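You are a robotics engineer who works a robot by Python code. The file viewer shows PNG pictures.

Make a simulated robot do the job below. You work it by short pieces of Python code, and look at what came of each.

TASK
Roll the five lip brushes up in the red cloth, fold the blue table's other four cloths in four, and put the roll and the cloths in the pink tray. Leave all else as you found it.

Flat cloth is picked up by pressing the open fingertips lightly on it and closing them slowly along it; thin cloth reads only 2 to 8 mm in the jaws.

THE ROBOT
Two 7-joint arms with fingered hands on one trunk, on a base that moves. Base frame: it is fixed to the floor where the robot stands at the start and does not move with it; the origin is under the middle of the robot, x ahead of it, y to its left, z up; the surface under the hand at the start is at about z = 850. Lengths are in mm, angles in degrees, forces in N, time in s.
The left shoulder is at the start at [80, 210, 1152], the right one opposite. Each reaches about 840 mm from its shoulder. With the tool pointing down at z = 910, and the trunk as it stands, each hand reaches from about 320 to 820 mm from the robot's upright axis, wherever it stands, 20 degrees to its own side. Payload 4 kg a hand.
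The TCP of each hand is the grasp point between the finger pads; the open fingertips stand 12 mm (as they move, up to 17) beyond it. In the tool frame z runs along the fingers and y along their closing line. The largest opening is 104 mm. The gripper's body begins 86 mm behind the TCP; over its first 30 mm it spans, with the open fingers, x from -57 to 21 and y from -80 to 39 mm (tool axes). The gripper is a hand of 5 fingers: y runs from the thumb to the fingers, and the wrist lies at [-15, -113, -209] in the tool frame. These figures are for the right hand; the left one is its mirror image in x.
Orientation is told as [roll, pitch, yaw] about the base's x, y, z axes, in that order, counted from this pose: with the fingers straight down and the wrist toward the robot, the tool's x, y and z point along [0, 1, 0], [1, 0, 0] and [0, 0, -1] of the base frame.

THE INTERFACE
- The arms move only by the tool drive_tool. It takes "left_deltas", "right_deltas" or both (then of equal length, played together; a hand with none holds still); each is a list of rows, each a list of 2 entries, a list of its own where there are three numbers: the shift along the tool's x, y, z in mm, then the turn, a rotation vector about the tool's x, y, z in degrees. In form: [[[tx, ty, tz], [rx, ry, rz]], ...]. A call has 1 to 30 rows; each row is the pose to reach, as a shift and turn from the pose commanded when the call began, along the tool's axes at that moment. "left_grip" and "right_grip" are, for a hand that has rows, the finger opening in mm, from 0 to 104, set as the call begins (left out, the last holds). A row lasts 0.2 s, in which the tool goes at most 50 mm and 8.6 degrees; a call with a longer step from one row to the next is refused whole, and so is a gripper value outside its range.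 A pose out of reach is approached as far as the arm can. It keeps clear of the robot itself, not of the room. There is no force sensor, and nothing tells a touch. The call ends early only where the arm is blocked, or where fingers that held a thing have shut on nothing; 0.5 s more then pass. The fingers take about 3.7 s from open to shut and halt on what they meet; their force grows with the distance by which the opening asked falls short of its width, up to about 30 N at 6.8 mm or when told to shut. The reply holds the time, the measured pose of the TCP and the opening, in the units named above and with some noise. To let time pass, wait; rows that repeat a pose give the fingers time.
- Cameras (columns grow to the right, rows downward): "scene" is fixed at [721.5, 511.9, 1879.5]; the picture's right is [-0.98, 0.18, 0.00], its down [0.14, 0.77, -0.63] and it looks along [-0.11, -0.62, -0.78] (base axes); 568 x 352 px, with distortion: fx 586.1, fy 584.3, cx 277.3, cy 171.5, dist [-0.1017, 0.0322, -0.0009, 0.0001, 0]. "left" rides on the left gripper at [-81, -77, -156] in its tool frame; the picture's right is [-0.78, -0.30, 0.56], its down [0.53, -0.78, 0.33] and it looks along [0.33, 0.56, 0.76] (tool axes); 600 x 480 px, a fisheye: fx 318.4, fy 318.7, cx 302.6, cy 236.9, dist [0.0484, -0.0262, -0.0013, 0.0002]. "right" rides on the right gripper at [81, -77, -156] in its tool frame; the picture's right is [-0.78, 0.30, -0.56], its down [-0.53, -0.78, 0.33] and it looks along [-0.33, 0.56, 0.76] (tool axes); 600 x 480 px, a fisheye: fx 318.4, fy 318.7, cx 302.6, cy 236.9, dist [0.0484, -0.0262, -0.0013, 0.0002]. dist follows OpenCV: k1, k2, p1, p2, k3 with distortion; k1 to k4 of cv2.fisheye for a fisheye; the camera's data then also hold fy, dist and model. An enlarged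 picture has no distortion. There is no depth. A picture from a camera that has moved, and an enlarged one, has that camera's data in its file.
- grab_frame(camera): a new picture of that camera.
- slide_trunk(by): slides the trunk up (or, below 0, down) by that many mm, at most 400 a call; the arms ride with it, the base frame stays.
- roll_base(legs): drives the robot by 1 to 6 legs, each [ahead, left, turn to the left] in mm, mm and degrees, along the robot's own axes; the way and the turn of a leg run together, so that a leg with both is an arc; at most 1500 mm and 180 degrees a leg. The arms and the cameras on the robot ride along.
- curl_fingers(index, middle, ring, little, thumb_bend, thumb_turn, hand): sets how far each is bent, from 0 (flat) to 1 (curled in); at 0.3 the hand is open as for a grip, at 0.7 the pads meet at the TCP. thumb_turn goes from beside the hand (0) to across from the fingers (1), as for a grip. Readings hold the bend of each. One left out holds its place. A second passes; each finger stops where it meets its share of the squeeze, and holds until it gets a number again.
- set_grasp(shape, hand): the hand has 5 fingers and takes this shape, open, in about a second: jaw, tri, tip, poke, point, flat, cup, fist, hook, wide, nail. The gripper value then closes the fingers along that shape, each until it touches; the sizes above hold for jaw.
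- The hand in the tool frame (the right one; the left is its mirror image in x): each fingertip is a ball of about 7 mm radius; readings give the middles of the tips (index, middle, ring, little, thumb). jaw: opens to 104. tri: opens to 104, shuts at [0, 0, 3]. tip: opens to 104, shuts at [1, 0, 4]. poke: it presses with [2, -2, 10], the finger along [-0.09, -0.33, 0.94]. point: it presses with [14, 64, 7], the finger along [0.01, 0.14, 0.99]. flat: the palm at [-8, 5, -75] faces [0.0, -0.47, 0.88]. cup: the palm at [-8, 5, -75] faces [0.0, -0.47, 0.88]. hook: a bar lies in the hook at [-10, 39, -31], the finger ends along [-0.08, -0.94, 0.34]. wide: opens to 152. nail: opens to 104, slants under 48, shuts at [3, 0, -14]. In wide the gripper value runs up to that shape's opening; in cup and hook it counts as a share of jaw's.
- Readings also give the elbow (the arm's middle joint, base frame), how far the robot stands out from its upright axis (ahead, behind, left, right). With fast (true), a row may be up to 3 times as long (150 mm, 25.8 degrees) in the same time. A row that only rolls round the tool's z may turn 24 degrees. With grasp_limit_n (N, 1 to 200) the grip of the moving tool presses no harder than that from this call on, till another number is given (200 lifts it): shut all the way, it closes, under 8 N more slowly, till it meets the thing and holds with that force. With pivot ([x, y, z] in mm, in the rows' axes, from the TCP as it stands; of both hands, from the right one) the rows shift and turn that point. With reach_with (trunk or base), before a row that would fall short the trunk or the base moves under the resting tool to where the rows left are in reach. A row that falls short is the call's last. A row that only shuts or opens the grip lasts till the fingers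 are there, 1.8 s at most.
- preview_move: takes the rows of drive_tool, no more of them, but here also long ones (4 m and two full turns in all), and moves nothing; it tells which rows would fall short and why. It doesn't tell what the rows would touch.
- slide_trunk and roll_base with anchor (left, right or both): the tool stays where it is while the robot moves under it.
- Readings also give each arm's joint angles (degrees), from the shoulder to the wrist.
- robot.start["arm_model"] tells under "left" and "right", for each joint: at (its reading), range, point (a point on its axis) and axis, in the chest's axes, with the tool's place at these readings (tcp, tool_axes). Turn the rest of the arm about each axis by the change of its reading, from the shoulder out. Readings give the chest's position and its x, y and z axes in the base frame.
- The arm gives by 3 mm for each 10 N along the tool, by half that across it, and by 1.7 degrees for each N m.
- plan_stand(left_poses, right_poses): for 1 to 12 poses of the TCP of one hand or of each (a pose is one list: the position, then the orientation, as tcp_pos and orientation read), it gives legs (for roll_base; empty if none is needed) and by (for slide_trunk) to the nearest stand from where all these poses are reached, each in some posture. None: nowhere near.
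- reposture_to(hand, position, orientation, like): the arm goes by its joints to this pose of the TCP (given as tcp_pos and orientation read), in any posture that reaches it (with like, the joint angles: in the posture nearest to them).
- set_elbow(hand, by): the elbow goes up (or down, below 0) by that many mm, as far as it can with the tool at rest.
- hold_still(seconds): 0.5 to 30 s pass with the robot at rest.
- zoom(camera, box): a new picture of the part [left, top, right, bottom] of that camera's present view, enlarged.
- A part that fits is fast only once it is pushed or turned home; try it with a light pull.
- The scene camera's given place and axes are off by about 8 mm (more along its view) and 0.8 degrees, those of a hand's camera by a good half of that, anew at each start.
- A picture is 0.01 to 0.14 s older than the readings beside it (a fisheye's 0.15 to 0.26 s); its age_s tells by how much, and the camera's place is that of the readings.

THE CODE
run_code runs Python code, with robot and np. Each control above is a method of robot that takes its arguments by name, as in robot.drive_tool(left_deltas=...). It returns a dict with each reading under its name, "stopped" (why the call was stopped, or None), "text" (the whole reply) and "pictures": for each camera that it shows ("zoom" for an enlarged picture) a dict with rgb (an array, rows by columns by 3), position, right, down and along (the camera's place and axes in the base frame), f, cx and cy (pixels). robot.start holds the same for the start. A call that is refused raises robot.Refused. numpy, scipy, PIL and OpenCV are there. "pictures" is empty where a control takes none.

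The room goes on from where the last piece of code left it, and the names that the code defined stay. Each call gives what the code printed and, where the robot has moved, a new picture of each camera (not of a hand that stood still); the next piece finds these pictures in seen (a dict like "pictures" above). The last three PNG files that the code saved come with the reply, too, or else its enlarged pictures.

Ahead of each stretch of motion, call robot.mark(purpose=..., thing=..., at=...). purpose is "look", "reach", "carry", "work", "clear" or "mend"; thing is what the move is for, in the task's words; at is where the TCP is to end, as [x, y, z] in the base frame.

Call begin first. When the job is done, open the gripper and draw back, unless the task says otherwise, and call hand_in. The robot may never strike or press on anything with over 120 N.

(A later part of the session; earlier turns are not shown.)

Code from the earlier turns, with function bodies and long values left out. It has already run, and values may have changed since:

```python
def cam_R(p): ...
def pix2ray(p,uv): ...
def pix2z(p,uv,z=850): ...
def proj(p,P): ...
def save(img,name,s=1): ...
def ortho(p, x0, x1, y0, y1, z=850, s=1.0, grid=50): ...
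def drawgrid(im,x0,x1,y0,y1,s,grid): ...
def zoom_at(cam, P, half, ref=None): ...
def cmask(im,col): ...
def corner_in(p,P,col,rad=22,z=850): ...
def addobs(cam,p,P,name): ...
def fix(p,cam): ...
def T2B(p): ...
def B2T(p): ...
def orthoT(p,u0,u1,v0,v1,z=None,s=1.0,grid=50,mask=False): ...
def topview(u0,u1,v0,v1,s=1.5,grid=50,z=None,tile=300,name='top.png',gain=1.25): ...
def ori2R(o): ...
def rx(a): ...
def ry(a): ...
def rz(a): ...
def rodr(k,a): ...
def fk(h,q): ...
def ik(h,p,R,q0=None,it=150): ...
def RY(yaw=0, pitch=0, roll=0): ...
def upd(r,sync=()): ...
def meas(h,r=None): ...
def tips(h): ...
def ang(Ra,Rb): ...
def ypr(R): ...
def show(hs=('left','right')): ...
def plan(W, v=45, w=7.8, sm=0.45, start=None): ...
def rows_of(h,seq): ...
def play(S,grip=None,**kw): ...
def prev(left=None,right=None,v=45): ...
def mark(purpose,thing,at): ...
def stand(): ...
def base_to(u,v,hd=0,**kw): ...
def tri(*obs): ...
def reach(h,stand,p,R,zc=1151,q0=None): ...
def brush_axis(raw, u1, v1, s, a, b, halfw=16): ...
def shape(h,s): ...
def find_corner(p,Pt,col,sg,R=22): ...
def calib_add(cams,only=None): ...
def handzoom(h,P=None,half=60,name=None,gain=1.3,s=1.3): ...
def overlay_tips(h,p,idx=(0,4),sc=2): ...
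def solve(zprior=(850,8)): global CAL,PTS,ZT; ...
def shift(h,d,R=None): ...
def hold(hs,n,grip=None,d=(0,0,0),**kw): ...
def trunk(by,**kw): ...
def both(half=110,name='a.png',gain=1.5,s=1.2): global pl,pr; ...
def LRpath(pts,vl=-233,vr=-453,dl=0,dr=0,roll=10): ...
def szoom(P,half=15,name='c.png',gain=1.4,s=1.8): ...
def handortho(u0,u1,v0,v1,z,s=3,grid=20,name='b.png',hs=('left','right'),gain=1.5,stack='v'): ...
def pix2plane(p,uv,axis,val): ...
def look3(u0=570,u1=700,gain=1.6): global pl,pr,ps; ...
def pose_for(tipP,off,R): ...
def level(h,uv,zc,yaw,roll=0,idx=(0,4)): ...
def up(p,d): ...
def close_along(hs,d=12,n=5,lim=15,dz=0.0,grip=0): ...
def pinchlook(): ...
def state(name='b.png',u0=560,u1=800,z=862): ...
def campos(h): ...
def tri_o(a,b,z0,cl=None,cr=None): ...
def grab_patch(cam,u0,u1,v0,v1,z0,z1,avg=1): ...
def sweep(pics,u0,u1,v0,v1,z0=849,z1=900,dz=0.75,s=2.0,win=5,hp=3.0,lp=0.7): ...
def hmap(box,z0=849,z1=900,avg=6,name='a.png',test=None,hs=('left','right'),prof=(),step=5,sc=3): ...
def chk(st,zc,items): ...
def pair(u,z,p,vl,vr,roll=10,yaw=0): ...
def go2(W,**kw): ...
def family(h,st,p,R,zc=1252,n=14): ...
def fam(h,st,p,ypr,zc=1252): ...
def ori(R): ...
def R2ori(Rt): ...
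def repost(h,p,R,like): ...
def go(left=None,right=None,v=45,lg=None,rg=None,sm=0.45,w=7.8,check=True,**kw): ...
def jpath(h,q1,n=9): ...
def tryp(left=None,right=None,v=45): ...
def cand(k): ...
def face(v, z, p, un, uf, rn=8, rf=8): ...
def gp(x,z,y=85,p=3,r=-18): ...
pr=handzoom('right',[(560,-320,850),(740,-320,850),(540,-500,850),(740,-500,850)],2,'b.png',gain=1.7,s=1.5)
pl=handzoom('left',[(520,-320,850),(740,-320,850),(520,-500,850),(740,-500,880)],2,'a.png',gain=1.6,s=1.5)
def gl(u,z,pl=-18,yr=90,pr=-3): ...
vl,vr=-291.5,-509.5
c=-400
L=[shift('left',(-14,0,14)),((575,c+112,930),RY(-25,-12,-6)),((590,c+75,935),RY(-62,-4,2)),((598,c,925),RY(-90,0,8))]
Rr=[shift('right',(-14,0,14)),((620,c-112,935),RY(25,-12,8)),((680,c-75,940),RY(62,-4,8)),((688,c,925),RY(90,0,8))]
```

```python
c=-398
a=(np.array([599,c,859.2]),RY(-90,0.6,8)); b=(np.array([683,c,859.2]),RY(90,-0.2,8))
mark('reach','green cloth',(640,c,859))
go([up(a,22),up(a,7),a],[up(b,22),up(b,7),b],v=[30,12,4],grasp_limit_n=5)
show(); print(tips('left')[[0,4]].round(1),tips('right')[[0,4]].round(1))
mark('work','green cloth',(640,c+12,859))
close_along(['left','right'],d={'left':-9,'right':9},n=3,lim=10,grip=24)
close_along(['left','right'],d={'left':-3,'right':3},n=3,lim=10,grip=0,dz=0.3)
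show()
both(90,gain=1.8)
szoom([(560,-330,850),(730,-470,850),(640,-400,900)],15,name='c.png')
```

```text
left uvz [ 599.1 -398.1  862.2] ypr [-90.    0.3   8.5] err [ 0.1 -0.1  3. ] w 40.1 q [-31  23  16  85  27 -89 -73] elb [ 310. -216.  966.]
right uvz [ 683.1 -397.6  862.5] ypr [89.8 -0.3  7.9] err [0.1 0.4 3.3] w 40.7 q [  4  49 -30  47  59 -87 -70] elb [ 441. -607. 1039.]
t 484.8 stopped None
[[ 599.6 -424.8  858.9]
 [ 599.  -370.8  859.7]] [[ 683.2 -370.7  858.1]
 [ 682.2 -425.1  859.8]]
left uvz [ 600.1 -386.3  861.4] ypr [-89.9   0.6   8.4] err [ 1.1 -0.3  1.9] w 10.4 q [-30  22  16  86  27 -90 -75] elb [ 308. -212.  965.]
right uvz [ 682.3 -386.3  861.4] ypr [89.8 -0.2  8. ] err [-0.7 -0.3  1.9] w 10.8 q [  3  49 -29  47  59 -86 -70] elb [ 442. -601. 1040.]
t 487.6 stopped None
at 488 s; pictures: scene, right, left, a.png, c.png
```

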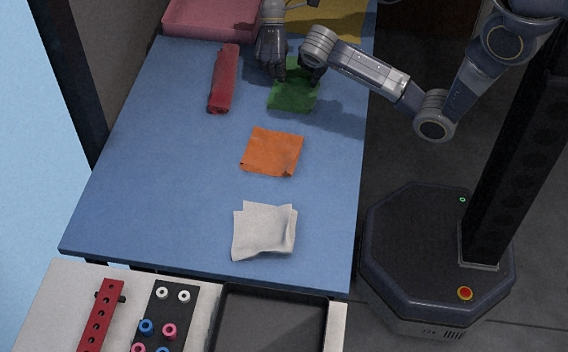

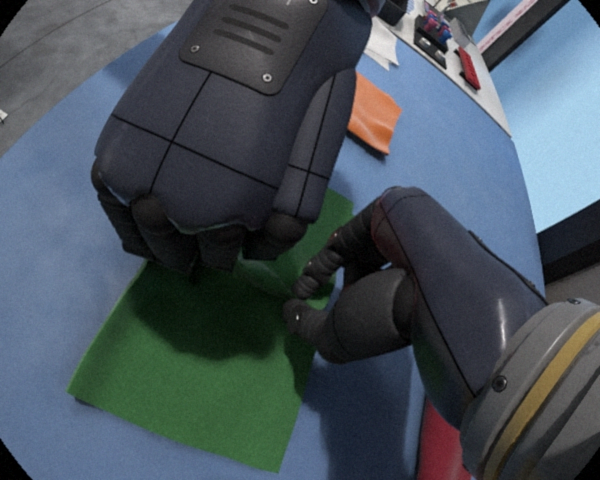

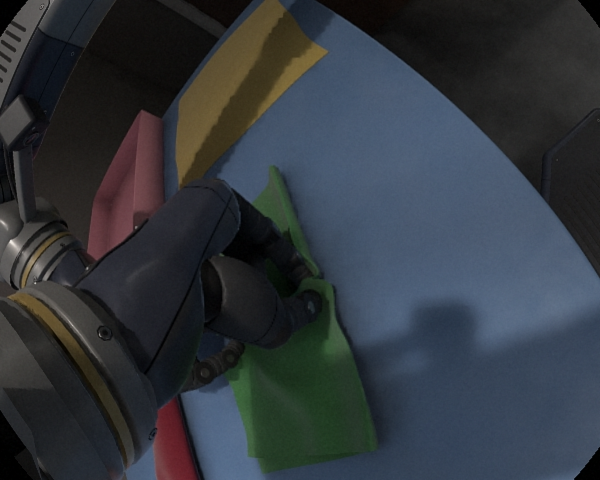

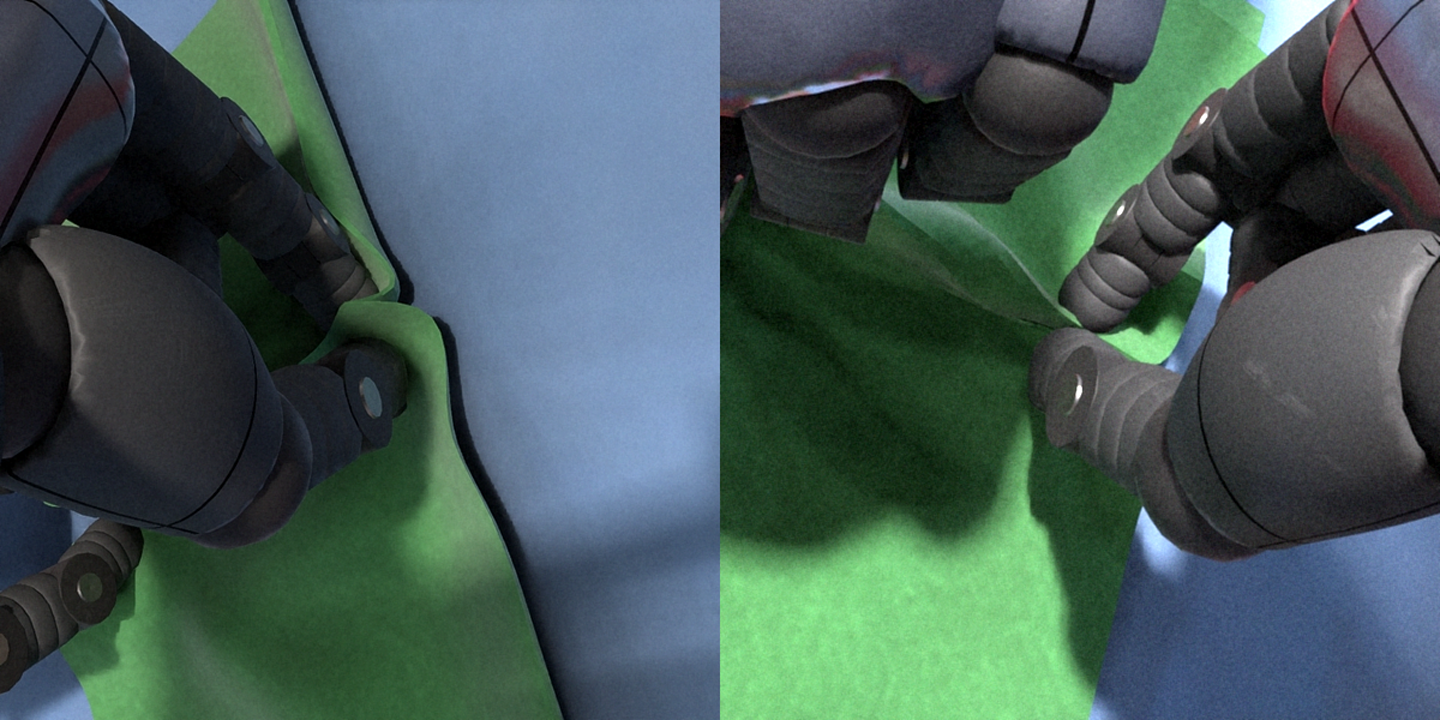

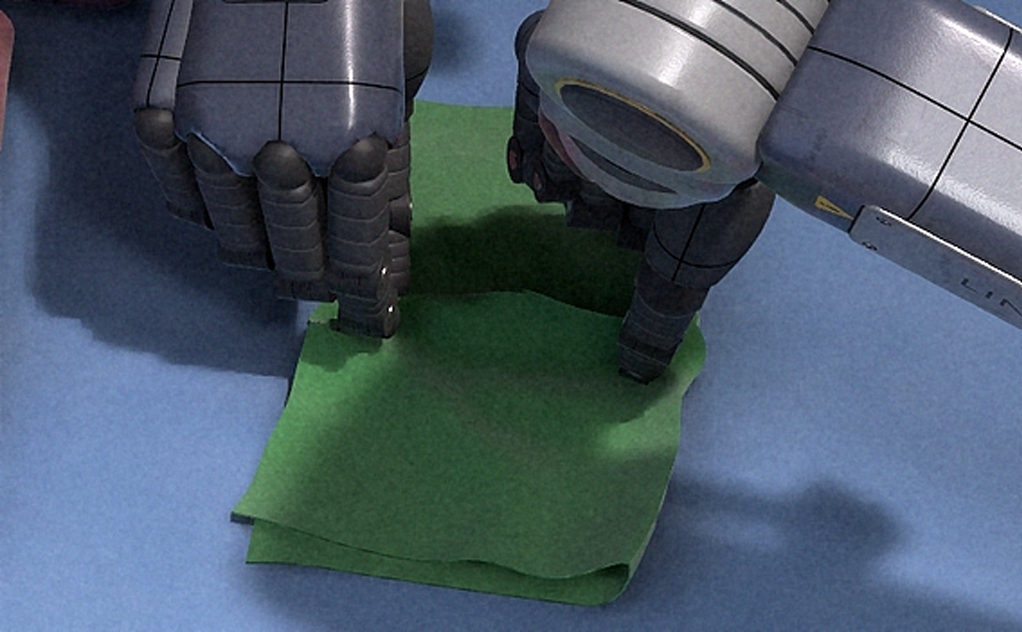

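```python
mark('work','green cloth',(641,-386,990))
W=[face(-386,880,0,599,683),face(-386,930,0,599,684),face(-386,990,0,600,686)]
print(tryp([w[0] for w in W],[w[1] for w in W]))
go2(W,v=[10,18,20])
show()
both(150,gain=1.8)
szoom([(560,-386,850),(730,-386,850),(640,-386,1000)],25,name='c.png')
```

```text
(4, 'every row is in reach')
left uvz [ 600.6 -385.   989.8] ypr [-89.9   0.2   8. ] err [ 0.6  1.  -0.2] w 9.7 q [ -29   36   16   95   26 -110  -65] elb [ 364. -244.  995.]
right uvz [ 685.7 -385.4  989.7] ypr [89.8 -0.2  8. ] err [-0.3  0.6 -0.3] w 8.9 q [   3   58  -26   58   61 -100  -56] elb [ 471. -603. 1074.]
t 490.1 stopped None
at 491 s; pictures: scene, right, left, a.png, c.png
```

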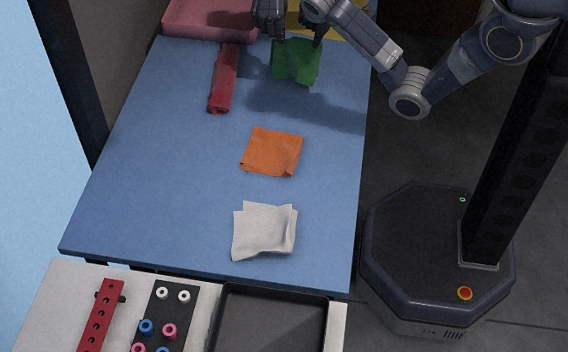

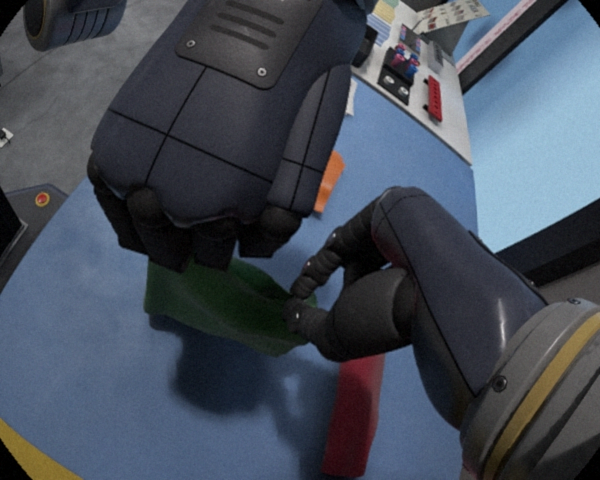

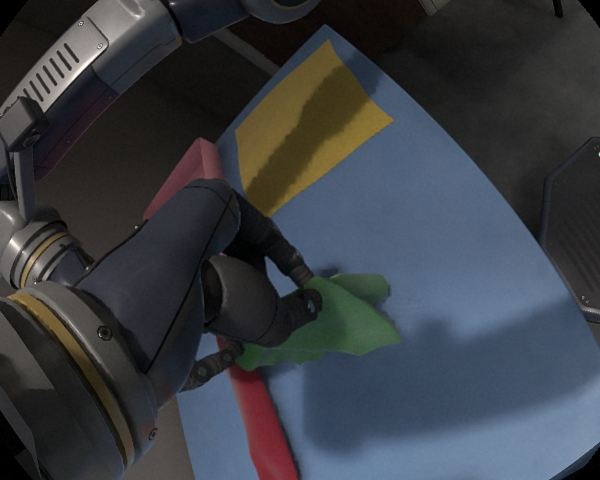

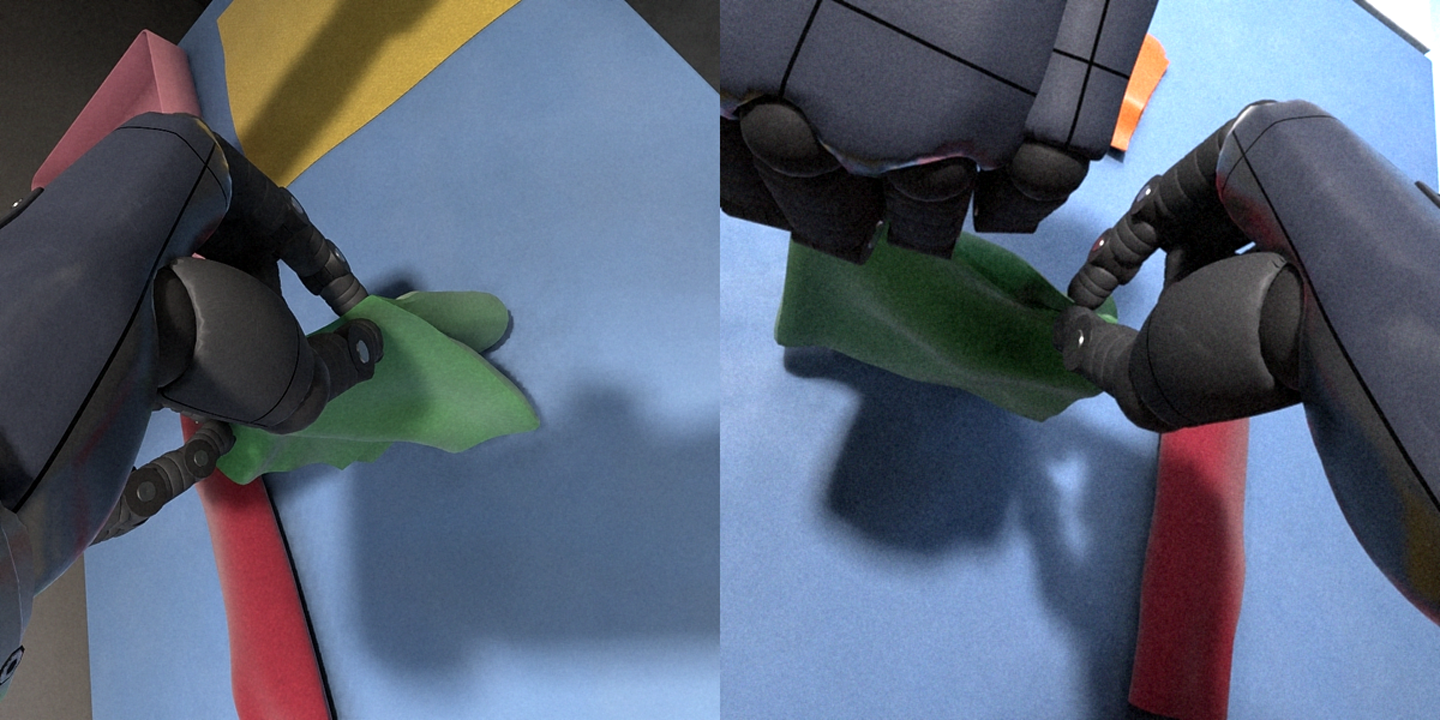

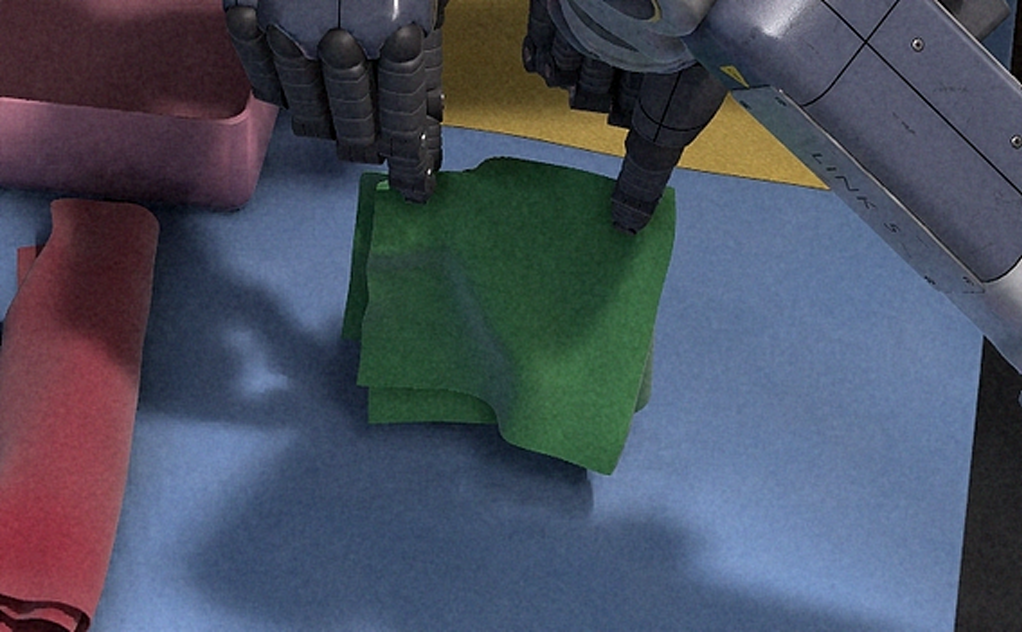

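```python
ps=szoom([(560,-386,850),(730,-386,850),(640,-386,1000)],25,name=None)
print(tri((pl,(540/1.2,428/1.2)),(ps,(612/1.8,473/1.8))))
print(tri((pl,(505/1.2,330/1.2)),(ps,(643/1.8,410/1.8))))
print(tri((pr,((780-720)/1.2,343/1.2)),(ps,(643/1.8,410/1.8))))
handortho(560,760,-460,-300,865,s=3,grid=20,stack='h',gain=1.8)
```

```text
(array([ 598.4, -345.1,  883.1]), [0.3, 0.3])
(array([ 592.5, -391. ,  877.6]), [1.7, 1.7])
(array([ 594.1, -412.3,  857. ]), [1.4, 1.4])
at 491 s; pictures: b.png
```

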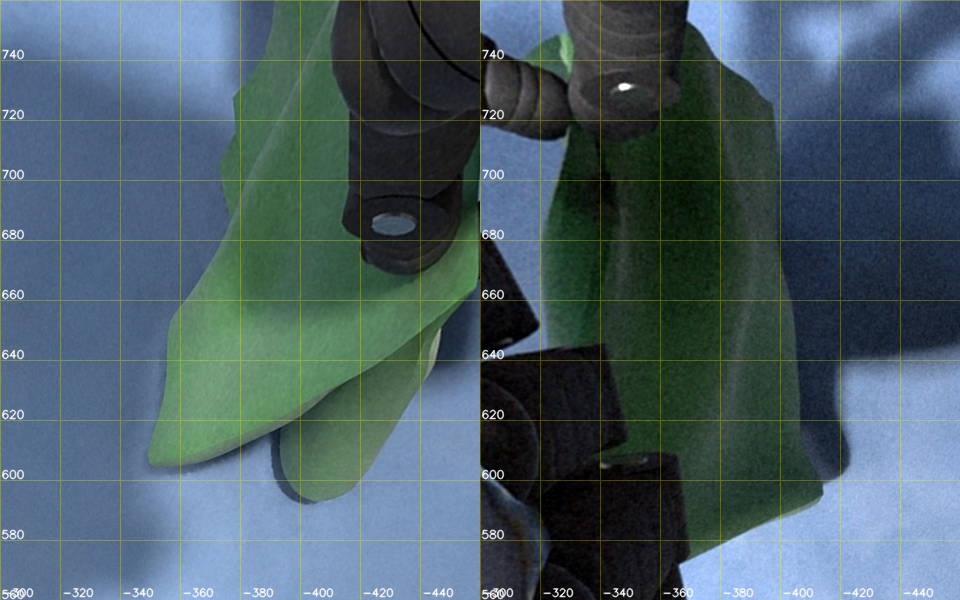

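```python
v0=-386; un,uf=600,686
W=[face(v0-4,976,-8,un,uf),face(v0-26,960,-14,un,uf),face(v0-60,944,-16,un,uf),face(v0-90,918,-16,un,uf),face(v0-114,894,-14,un,uf),face(v0-132,876,-14,un,uf)]
print(tryp([w[0] for w in W],[w[1] for w in W]))
mark('work','green cloth',(643,v0-132,876))
go2(W,v=[14,16,16,16,14,10])
show()
both(150,gain=1.8)
szoom([(560,-370,850),(730,-370,850),(560,-540,850),(730,-540,880)],15,name='c.png')
```

```text
(6, 'every row is in reach')
left uvz [ 600.6 -518.   875.3] ypr [-89.9  13.9   8.2] err [ 0.6 -0.  -0.7] w 9.7 q [-42  40   4  65  11 -85 -54] elb [ 360. -281. 1008.]
right uvz [ 685.8 -518.8  875.4] ypr [ 90.1 -14.2   8. ] err [-0.2 -0.8 -0.6] w 8.9 q [ 19  49 -22  41  67 -99 -90] elb [ 427. -659. 1039.]
t 494.7 stopped None
at 495 s; pictures: scene, right, left, a.png, c.png
```

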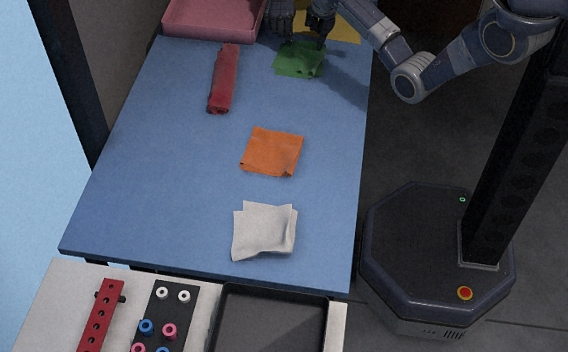

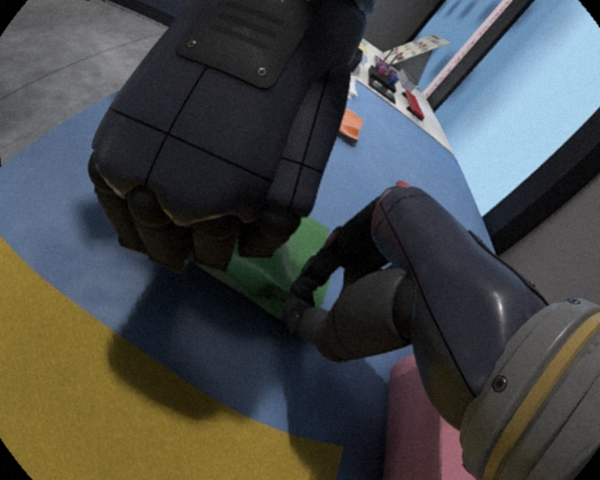

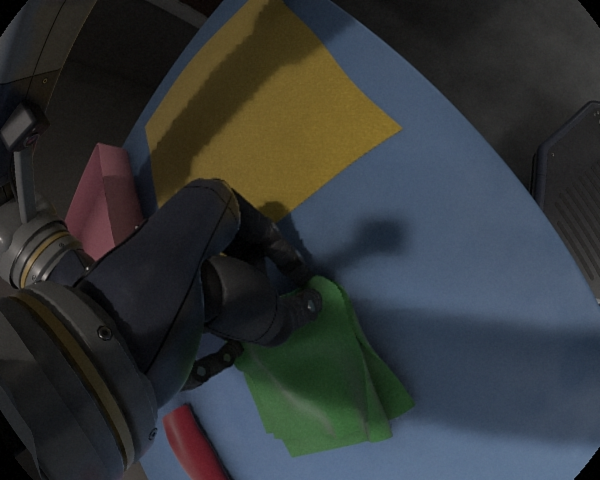

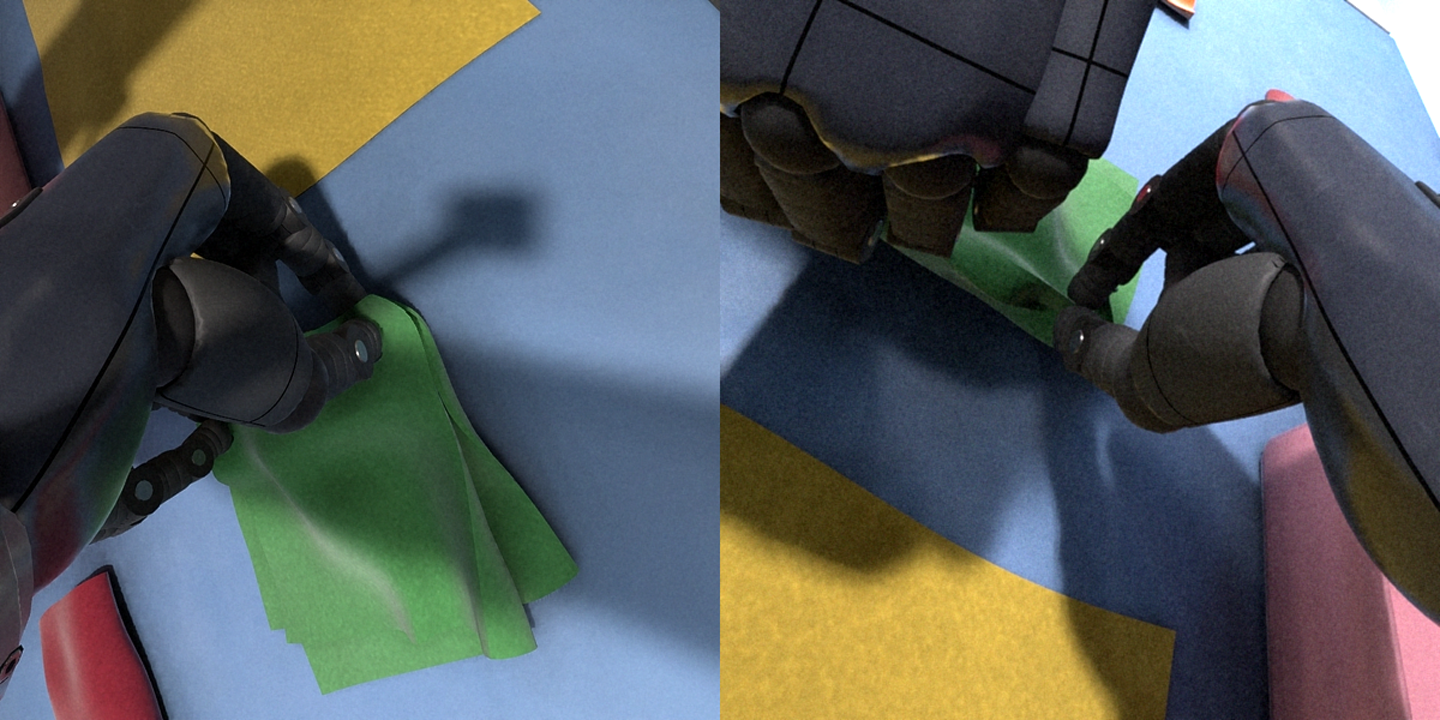

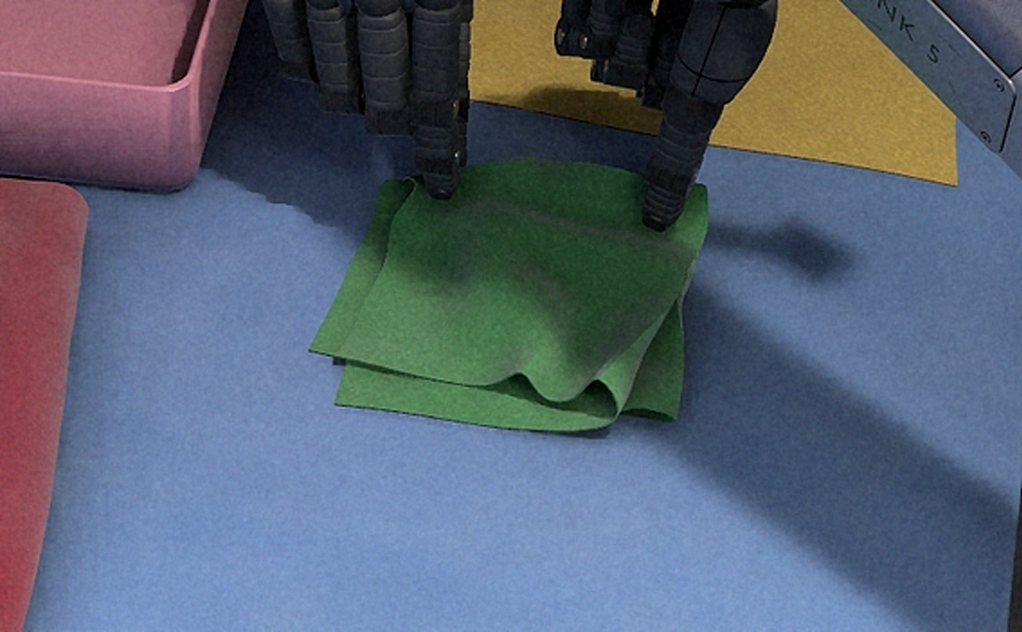

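```python
mark('clear','green cloth',(643,-530,915))
hold(['left','right'],4,32,d=(0,-12,5),grasp_limit_n=200)
go([shift('left',(0,-4,36))],[shift('right',(0,-4,36))],v=25)
show()
topview(540,780,-580,-360,s=3,grid=20)
p=robot.grab_frame(camera='left')['pictures']['left']
save(np.clip(p['rgb']*2.5,0,255).astype(np.uint8),'a.png',1.8)
pL=fix(p,'left')
```

```text
left uvz [ 600.  -533.8  916.6] ypr [-89.9  13.9   8.2] err [-0.   0.2 -0.4] w 33.2 q [-44  45   5  66  10 -90 -52] elb [ 370. -300. 1024.]
right uvz [ 686.  -534.4  916.2] ypr [ 90.1 -14.2   8. ] err [-0.  -0.4 -0.8] w 32.9 q [  21   51  -21   46   68 -104  -86] elb [ 430. -667. 1046.]
t 496.9 stopped None
at 497 s; pictures: scene, right, left, top.png, a.png
```

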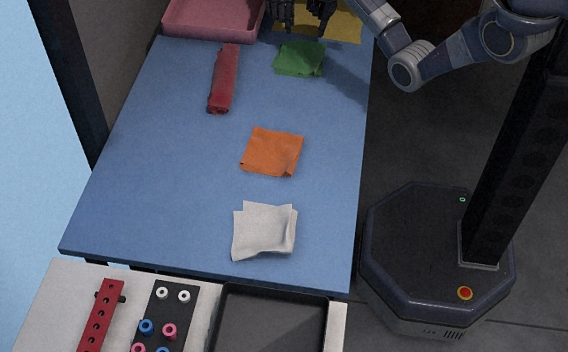

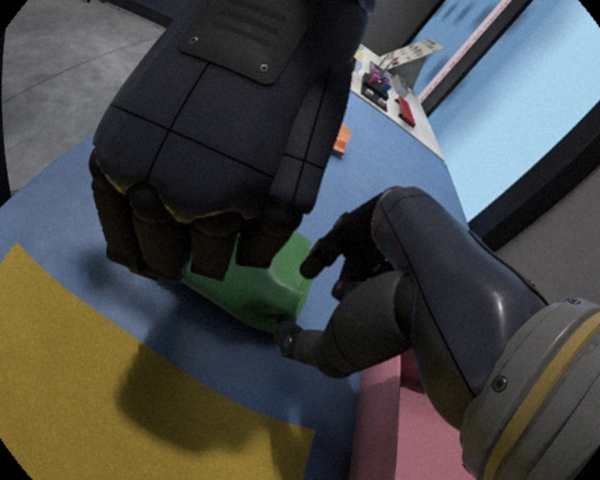

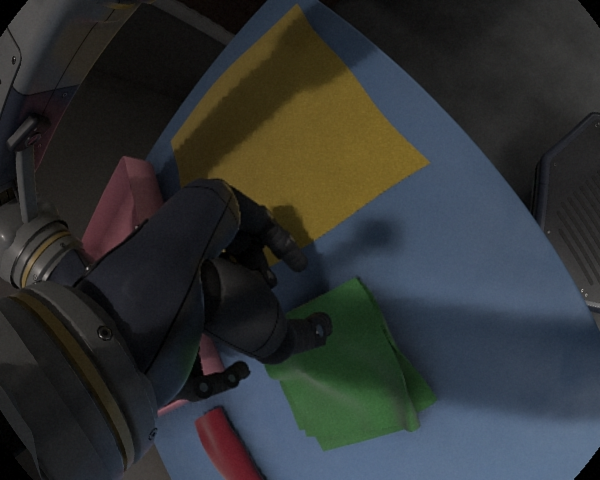

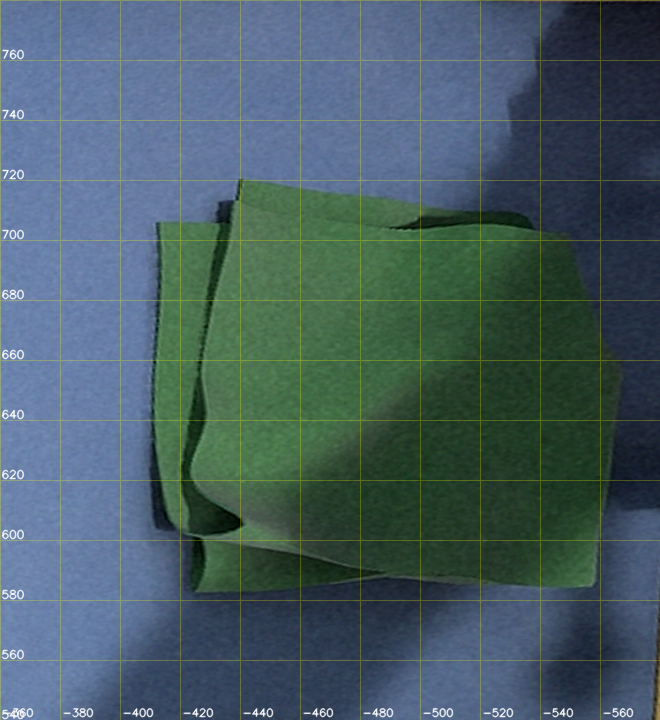

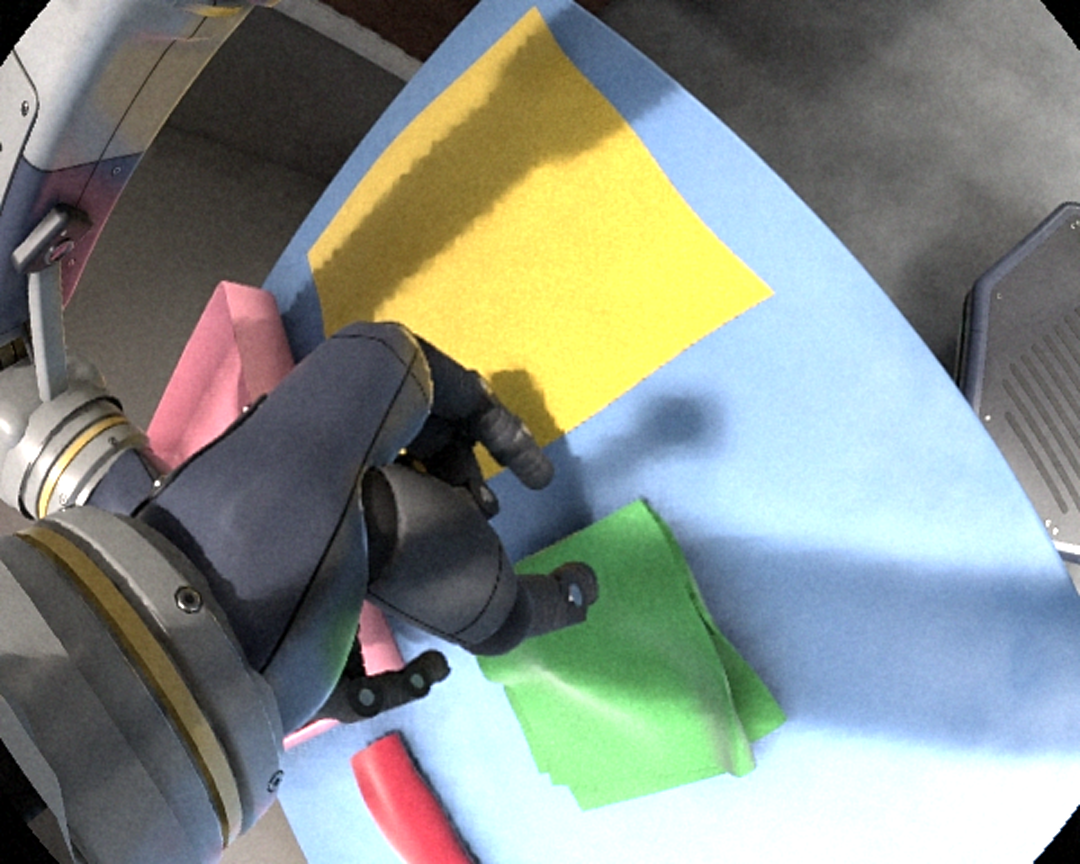

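```python
ps=fix(robot.grab_frame(camera='scene')['pictures']['scene'],'scene')
save(np.clip(ps['rgb'].astype(float)*3,0,255).astype(np.uint8),'c.png',2)
def onz(p,uv,z):
    d=pix2ray(p,[uv])[0]; t=(z-p['position'][2])/d[2]; return B2T(p['position']+t*d).round(1)
for uv in [(380,28),(400,30),(440,35)]: print(onz(ps,uv,0))
for uv in [(535,8),(773,293),(308,255)]: print(onz(pL,(uv[0]/1.8,uv[1]/1.8),851))
print(stand())
handortho(440,800,-890,-540,851,s=2,grid=20,hs=('left',),gain=2)
```

```text
[  390.1 -1799.2    -0. ]
[  286.7 -1801.2     0. ]
[   80.8 -1797.4     0. ]
[ 477.5 -817.   851. ]
[ 494.2 -570.7  851. ]
[ 728.1 -837.4  851. ]
(np.float64(149.7), np.float64(-375.3), 0.1)
at 497 s; pictures: c.png, b.png
```

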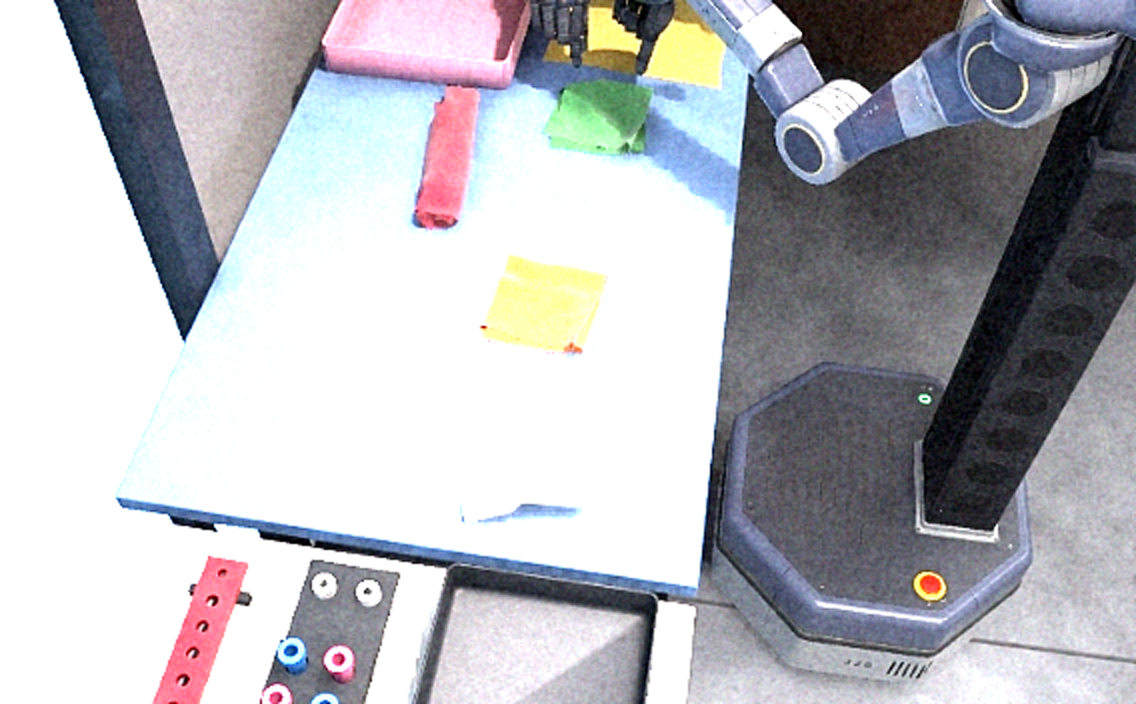

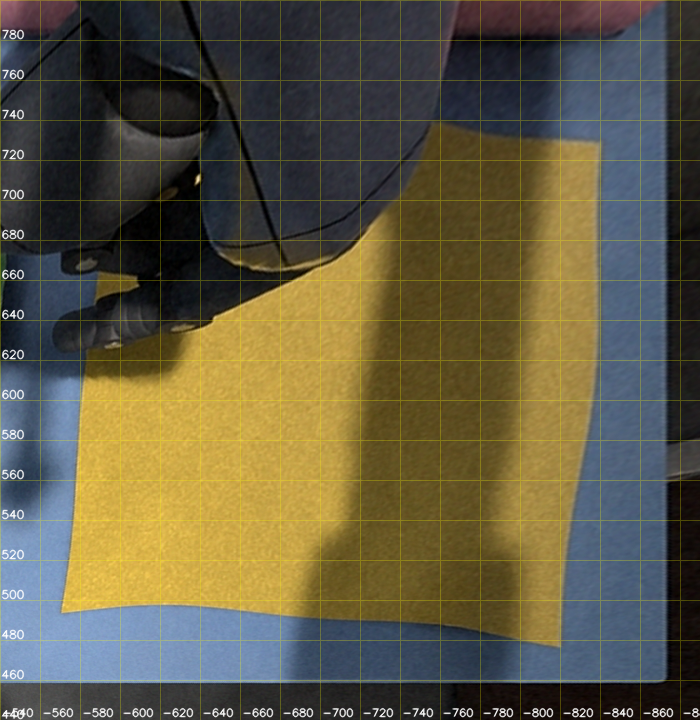

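```python
p,R=meas('left'); print('tips in tool',((tips('left')-p)@R).round(0))
mark('reach','yellow cloth',(610,-708,900))
base_to(140,-700,0)
show()
yw=-4.2
a=(np.array([620,-596,858.7]),RY(yw,0.6,-10)); b=(np.array([603.5,-822,858.7]),RY(yw,-0.6,10))
L=[((595,-745,940),RY(-70,4,4)),((605,-645,935),RY(-35,0,-4)),up(a,40)]
Rr=[((678,-852,940),RY(65,-8,8)),((630,-838,930),RY(30,-3,9)),up(b,40)]
print(tryp(L,Rr))
print((a[0]+((tips('left')-meas('left')[0])@meas('left')[1])@a[1].T).round(0))
```

```text
tips in tool [[  1.  23.   4.]
 [  8.  -2. -47.]
 [ 25.  -7. -55.]
 [ 37.  -8. -62.]
 [  0. -24.   3.]]
stand (np.float64(139.8), np.float64(-697.0), -0.1) None
left uvz [ 590.  -859.9  916.2] ypr [-90.   14.2   8. ] err [0. 0. 0.] w 33.2 q [-44  45   5  65  10 -90 -52] elb [ 360. -624. 1026.]
right uvz [ 675.1 -860.   916. ] ypr [ 90.  -14.3   8. ] err [0. 0. 0.] w 32.9 q [  21   51  -21   46   68 -104  -86] elb [ 419. -991. 1046.]
t 499.7 stopped None
(14, 'every row is in reach')
[[ 643. -598.  855.]
 [ 619. -580.  903.]
 [ 616. -562.  908.]
 [ 616. -548.  914.]
 [ 596. -595.  856.]]
at 500 s; pictures: scene, right, left
```

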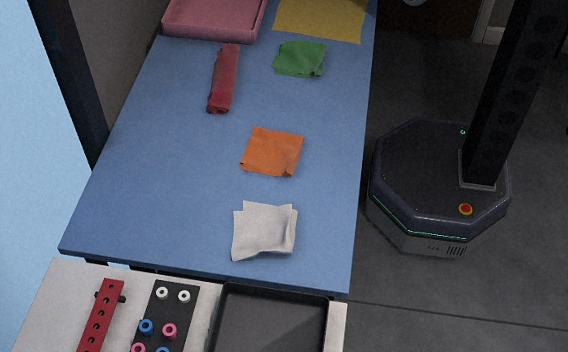

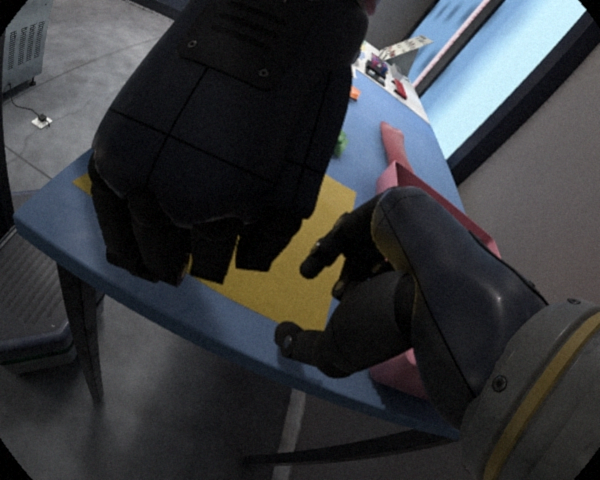

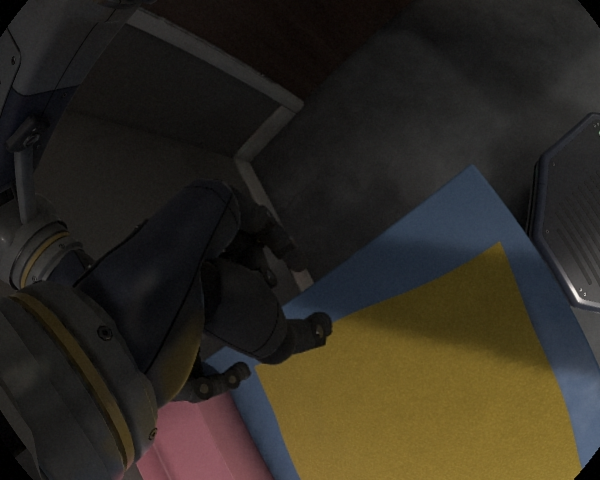

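```python
go(L,Rr,v=40,lg=30,rg=30)
show()
handortho(460,780,-870,-540,851,s=2.2,grid=20,gain=2,stack='h')
szoom([(560,-400,850),(730,-400,850),(560,-560,850),(730,-560,880)],10,name='c.png')
```

```text
left uvz [ 619.6 -594.3  898.5] ypr [ -4.4   0.6 -10.3] err [-0.4  1.7 -0.2] w 27.4 q [-33  12  27 106   2 -79   4] elb [ 251. -516.  953.]
right uvz [ 603.2 -820.1  899.4] ypr [-4.4 -0.7 10. ] err [-0.3  1.9  0.7] w 26.4 q [ 14   6 -25 111   0 -78  19] elb [ 228. -915.  950.]
t 502.9 stopped None
at 503 s; pictures: scene, right, left, b.png, c.png
```

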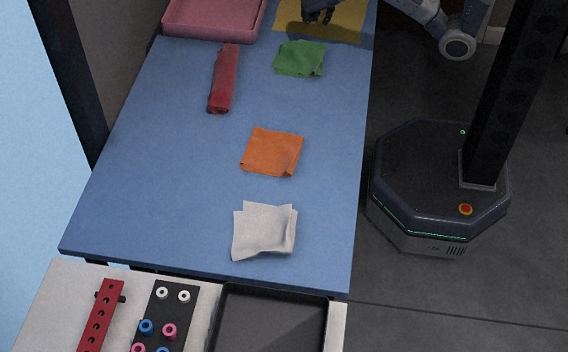

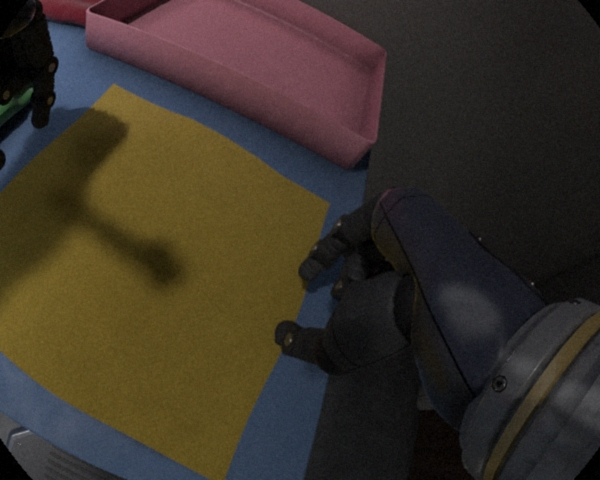

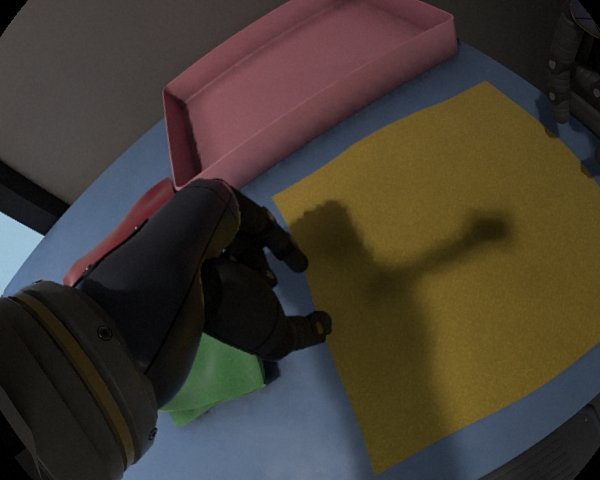

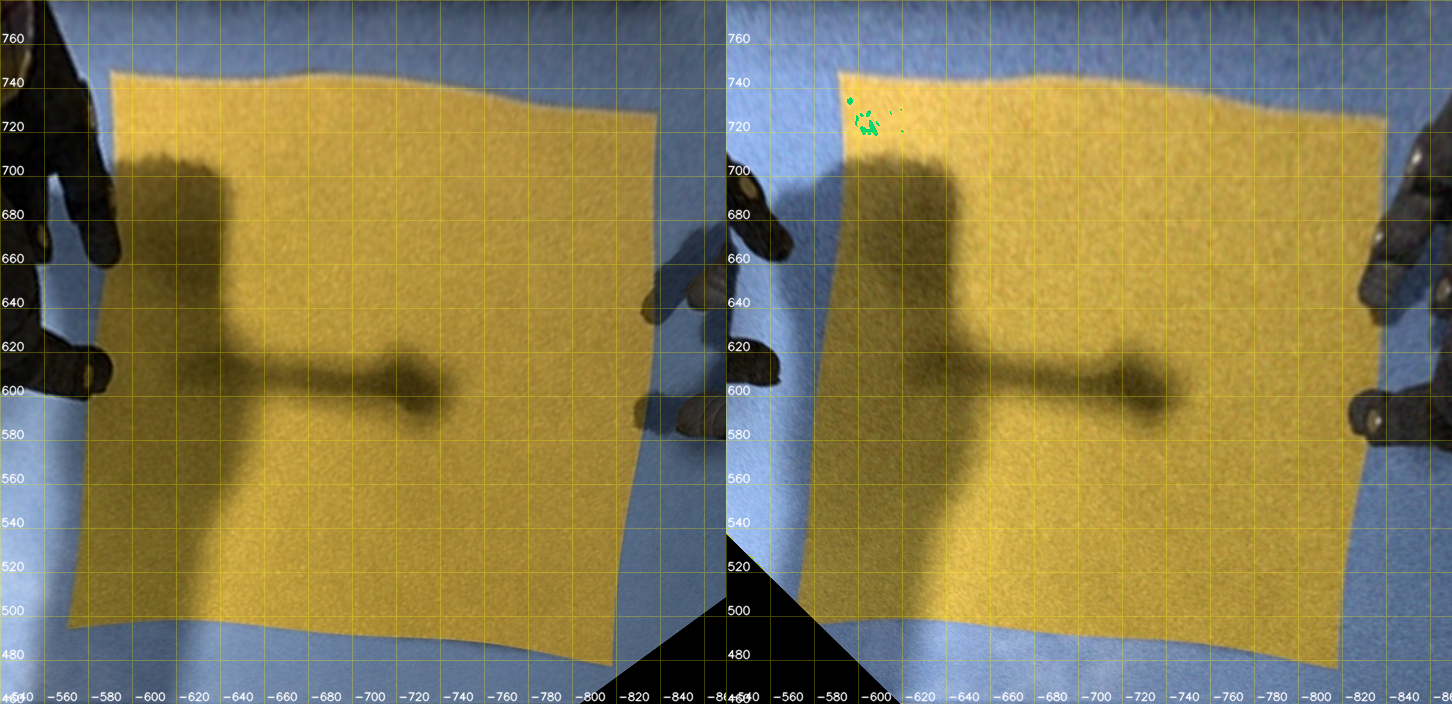

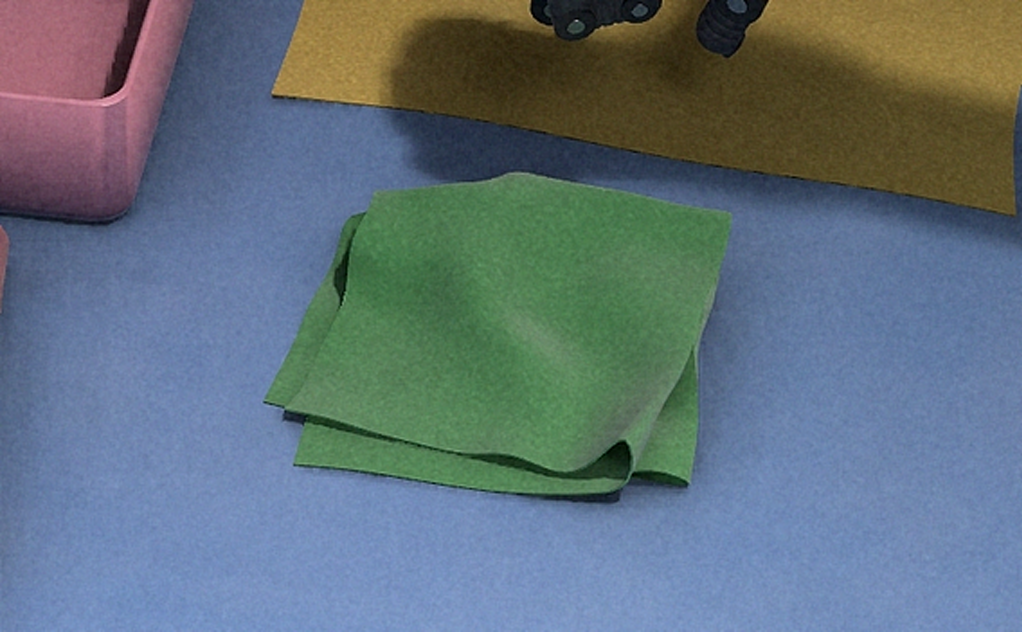

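```python
yw=-4.6
a=(np.array([621,-600,858.7]),RY(yw,0.6,-10)); b=(np.array([603,-821,858.7]),RY(yw,-0.6,10))
go([up(a,22),up(a,7),a],[up(b,22),up(b,7),b],v=[30,12,4],lg=33,rg=33,grasp_limit_n=5)
show(); print(tips('left')[[0,4]].round(1),tips('right')[[0,4]].round(1))
mark('work','yellow cloth',(626,-710,859))
close_along(['left','right'],d=14,n=5,lim=10,dz=0.3)
show()
pinchlook()
```

```text
left uvz [ 621.1 -598.9  862.6] ypr [ -4.6   0.4 -10.4] err [0.1 1.1 3.9] w 30.8 q [-34   9  26 101   3 -72   6] elb [ 237. -508.  952.]
right uvz [ 602.9 -819.9  862.7] ypr [-4.4 -0.7 10. ] err [-0.1  1.1  4. ] w 29.8 q [ 14   2 -24 106   0 -70  18] elb [ 209. -911.  950.]
t 504.3 stopped None
[[ 644.1 -601.2  857.8]
 [ 596.2 -597.8  859.9]] [[ 626.5 -819.5  857.8]
 [ 579.2 -817.4  860.3]]
left uvz [ 634.8 -600.7  863. ] ypr [ -4.5   0.4 -10.4] err [-0.1  0.4  4. ] w 0.0 q [-33  12  26  98   3 -72   4] elb [ 249. -516.  953.]
right uvz [ 617.2 -821.   863.2] ypr [-4.4 -0.9 10.2] err [0.3 1.1 4.2] w 0.0 q [ 14   5 -24 104   1 -70  18] elb [ 223. -915.  950.]
t 506.0 stopped None
at 506 s; pictures: scene, right, left, a.png, b.png
```

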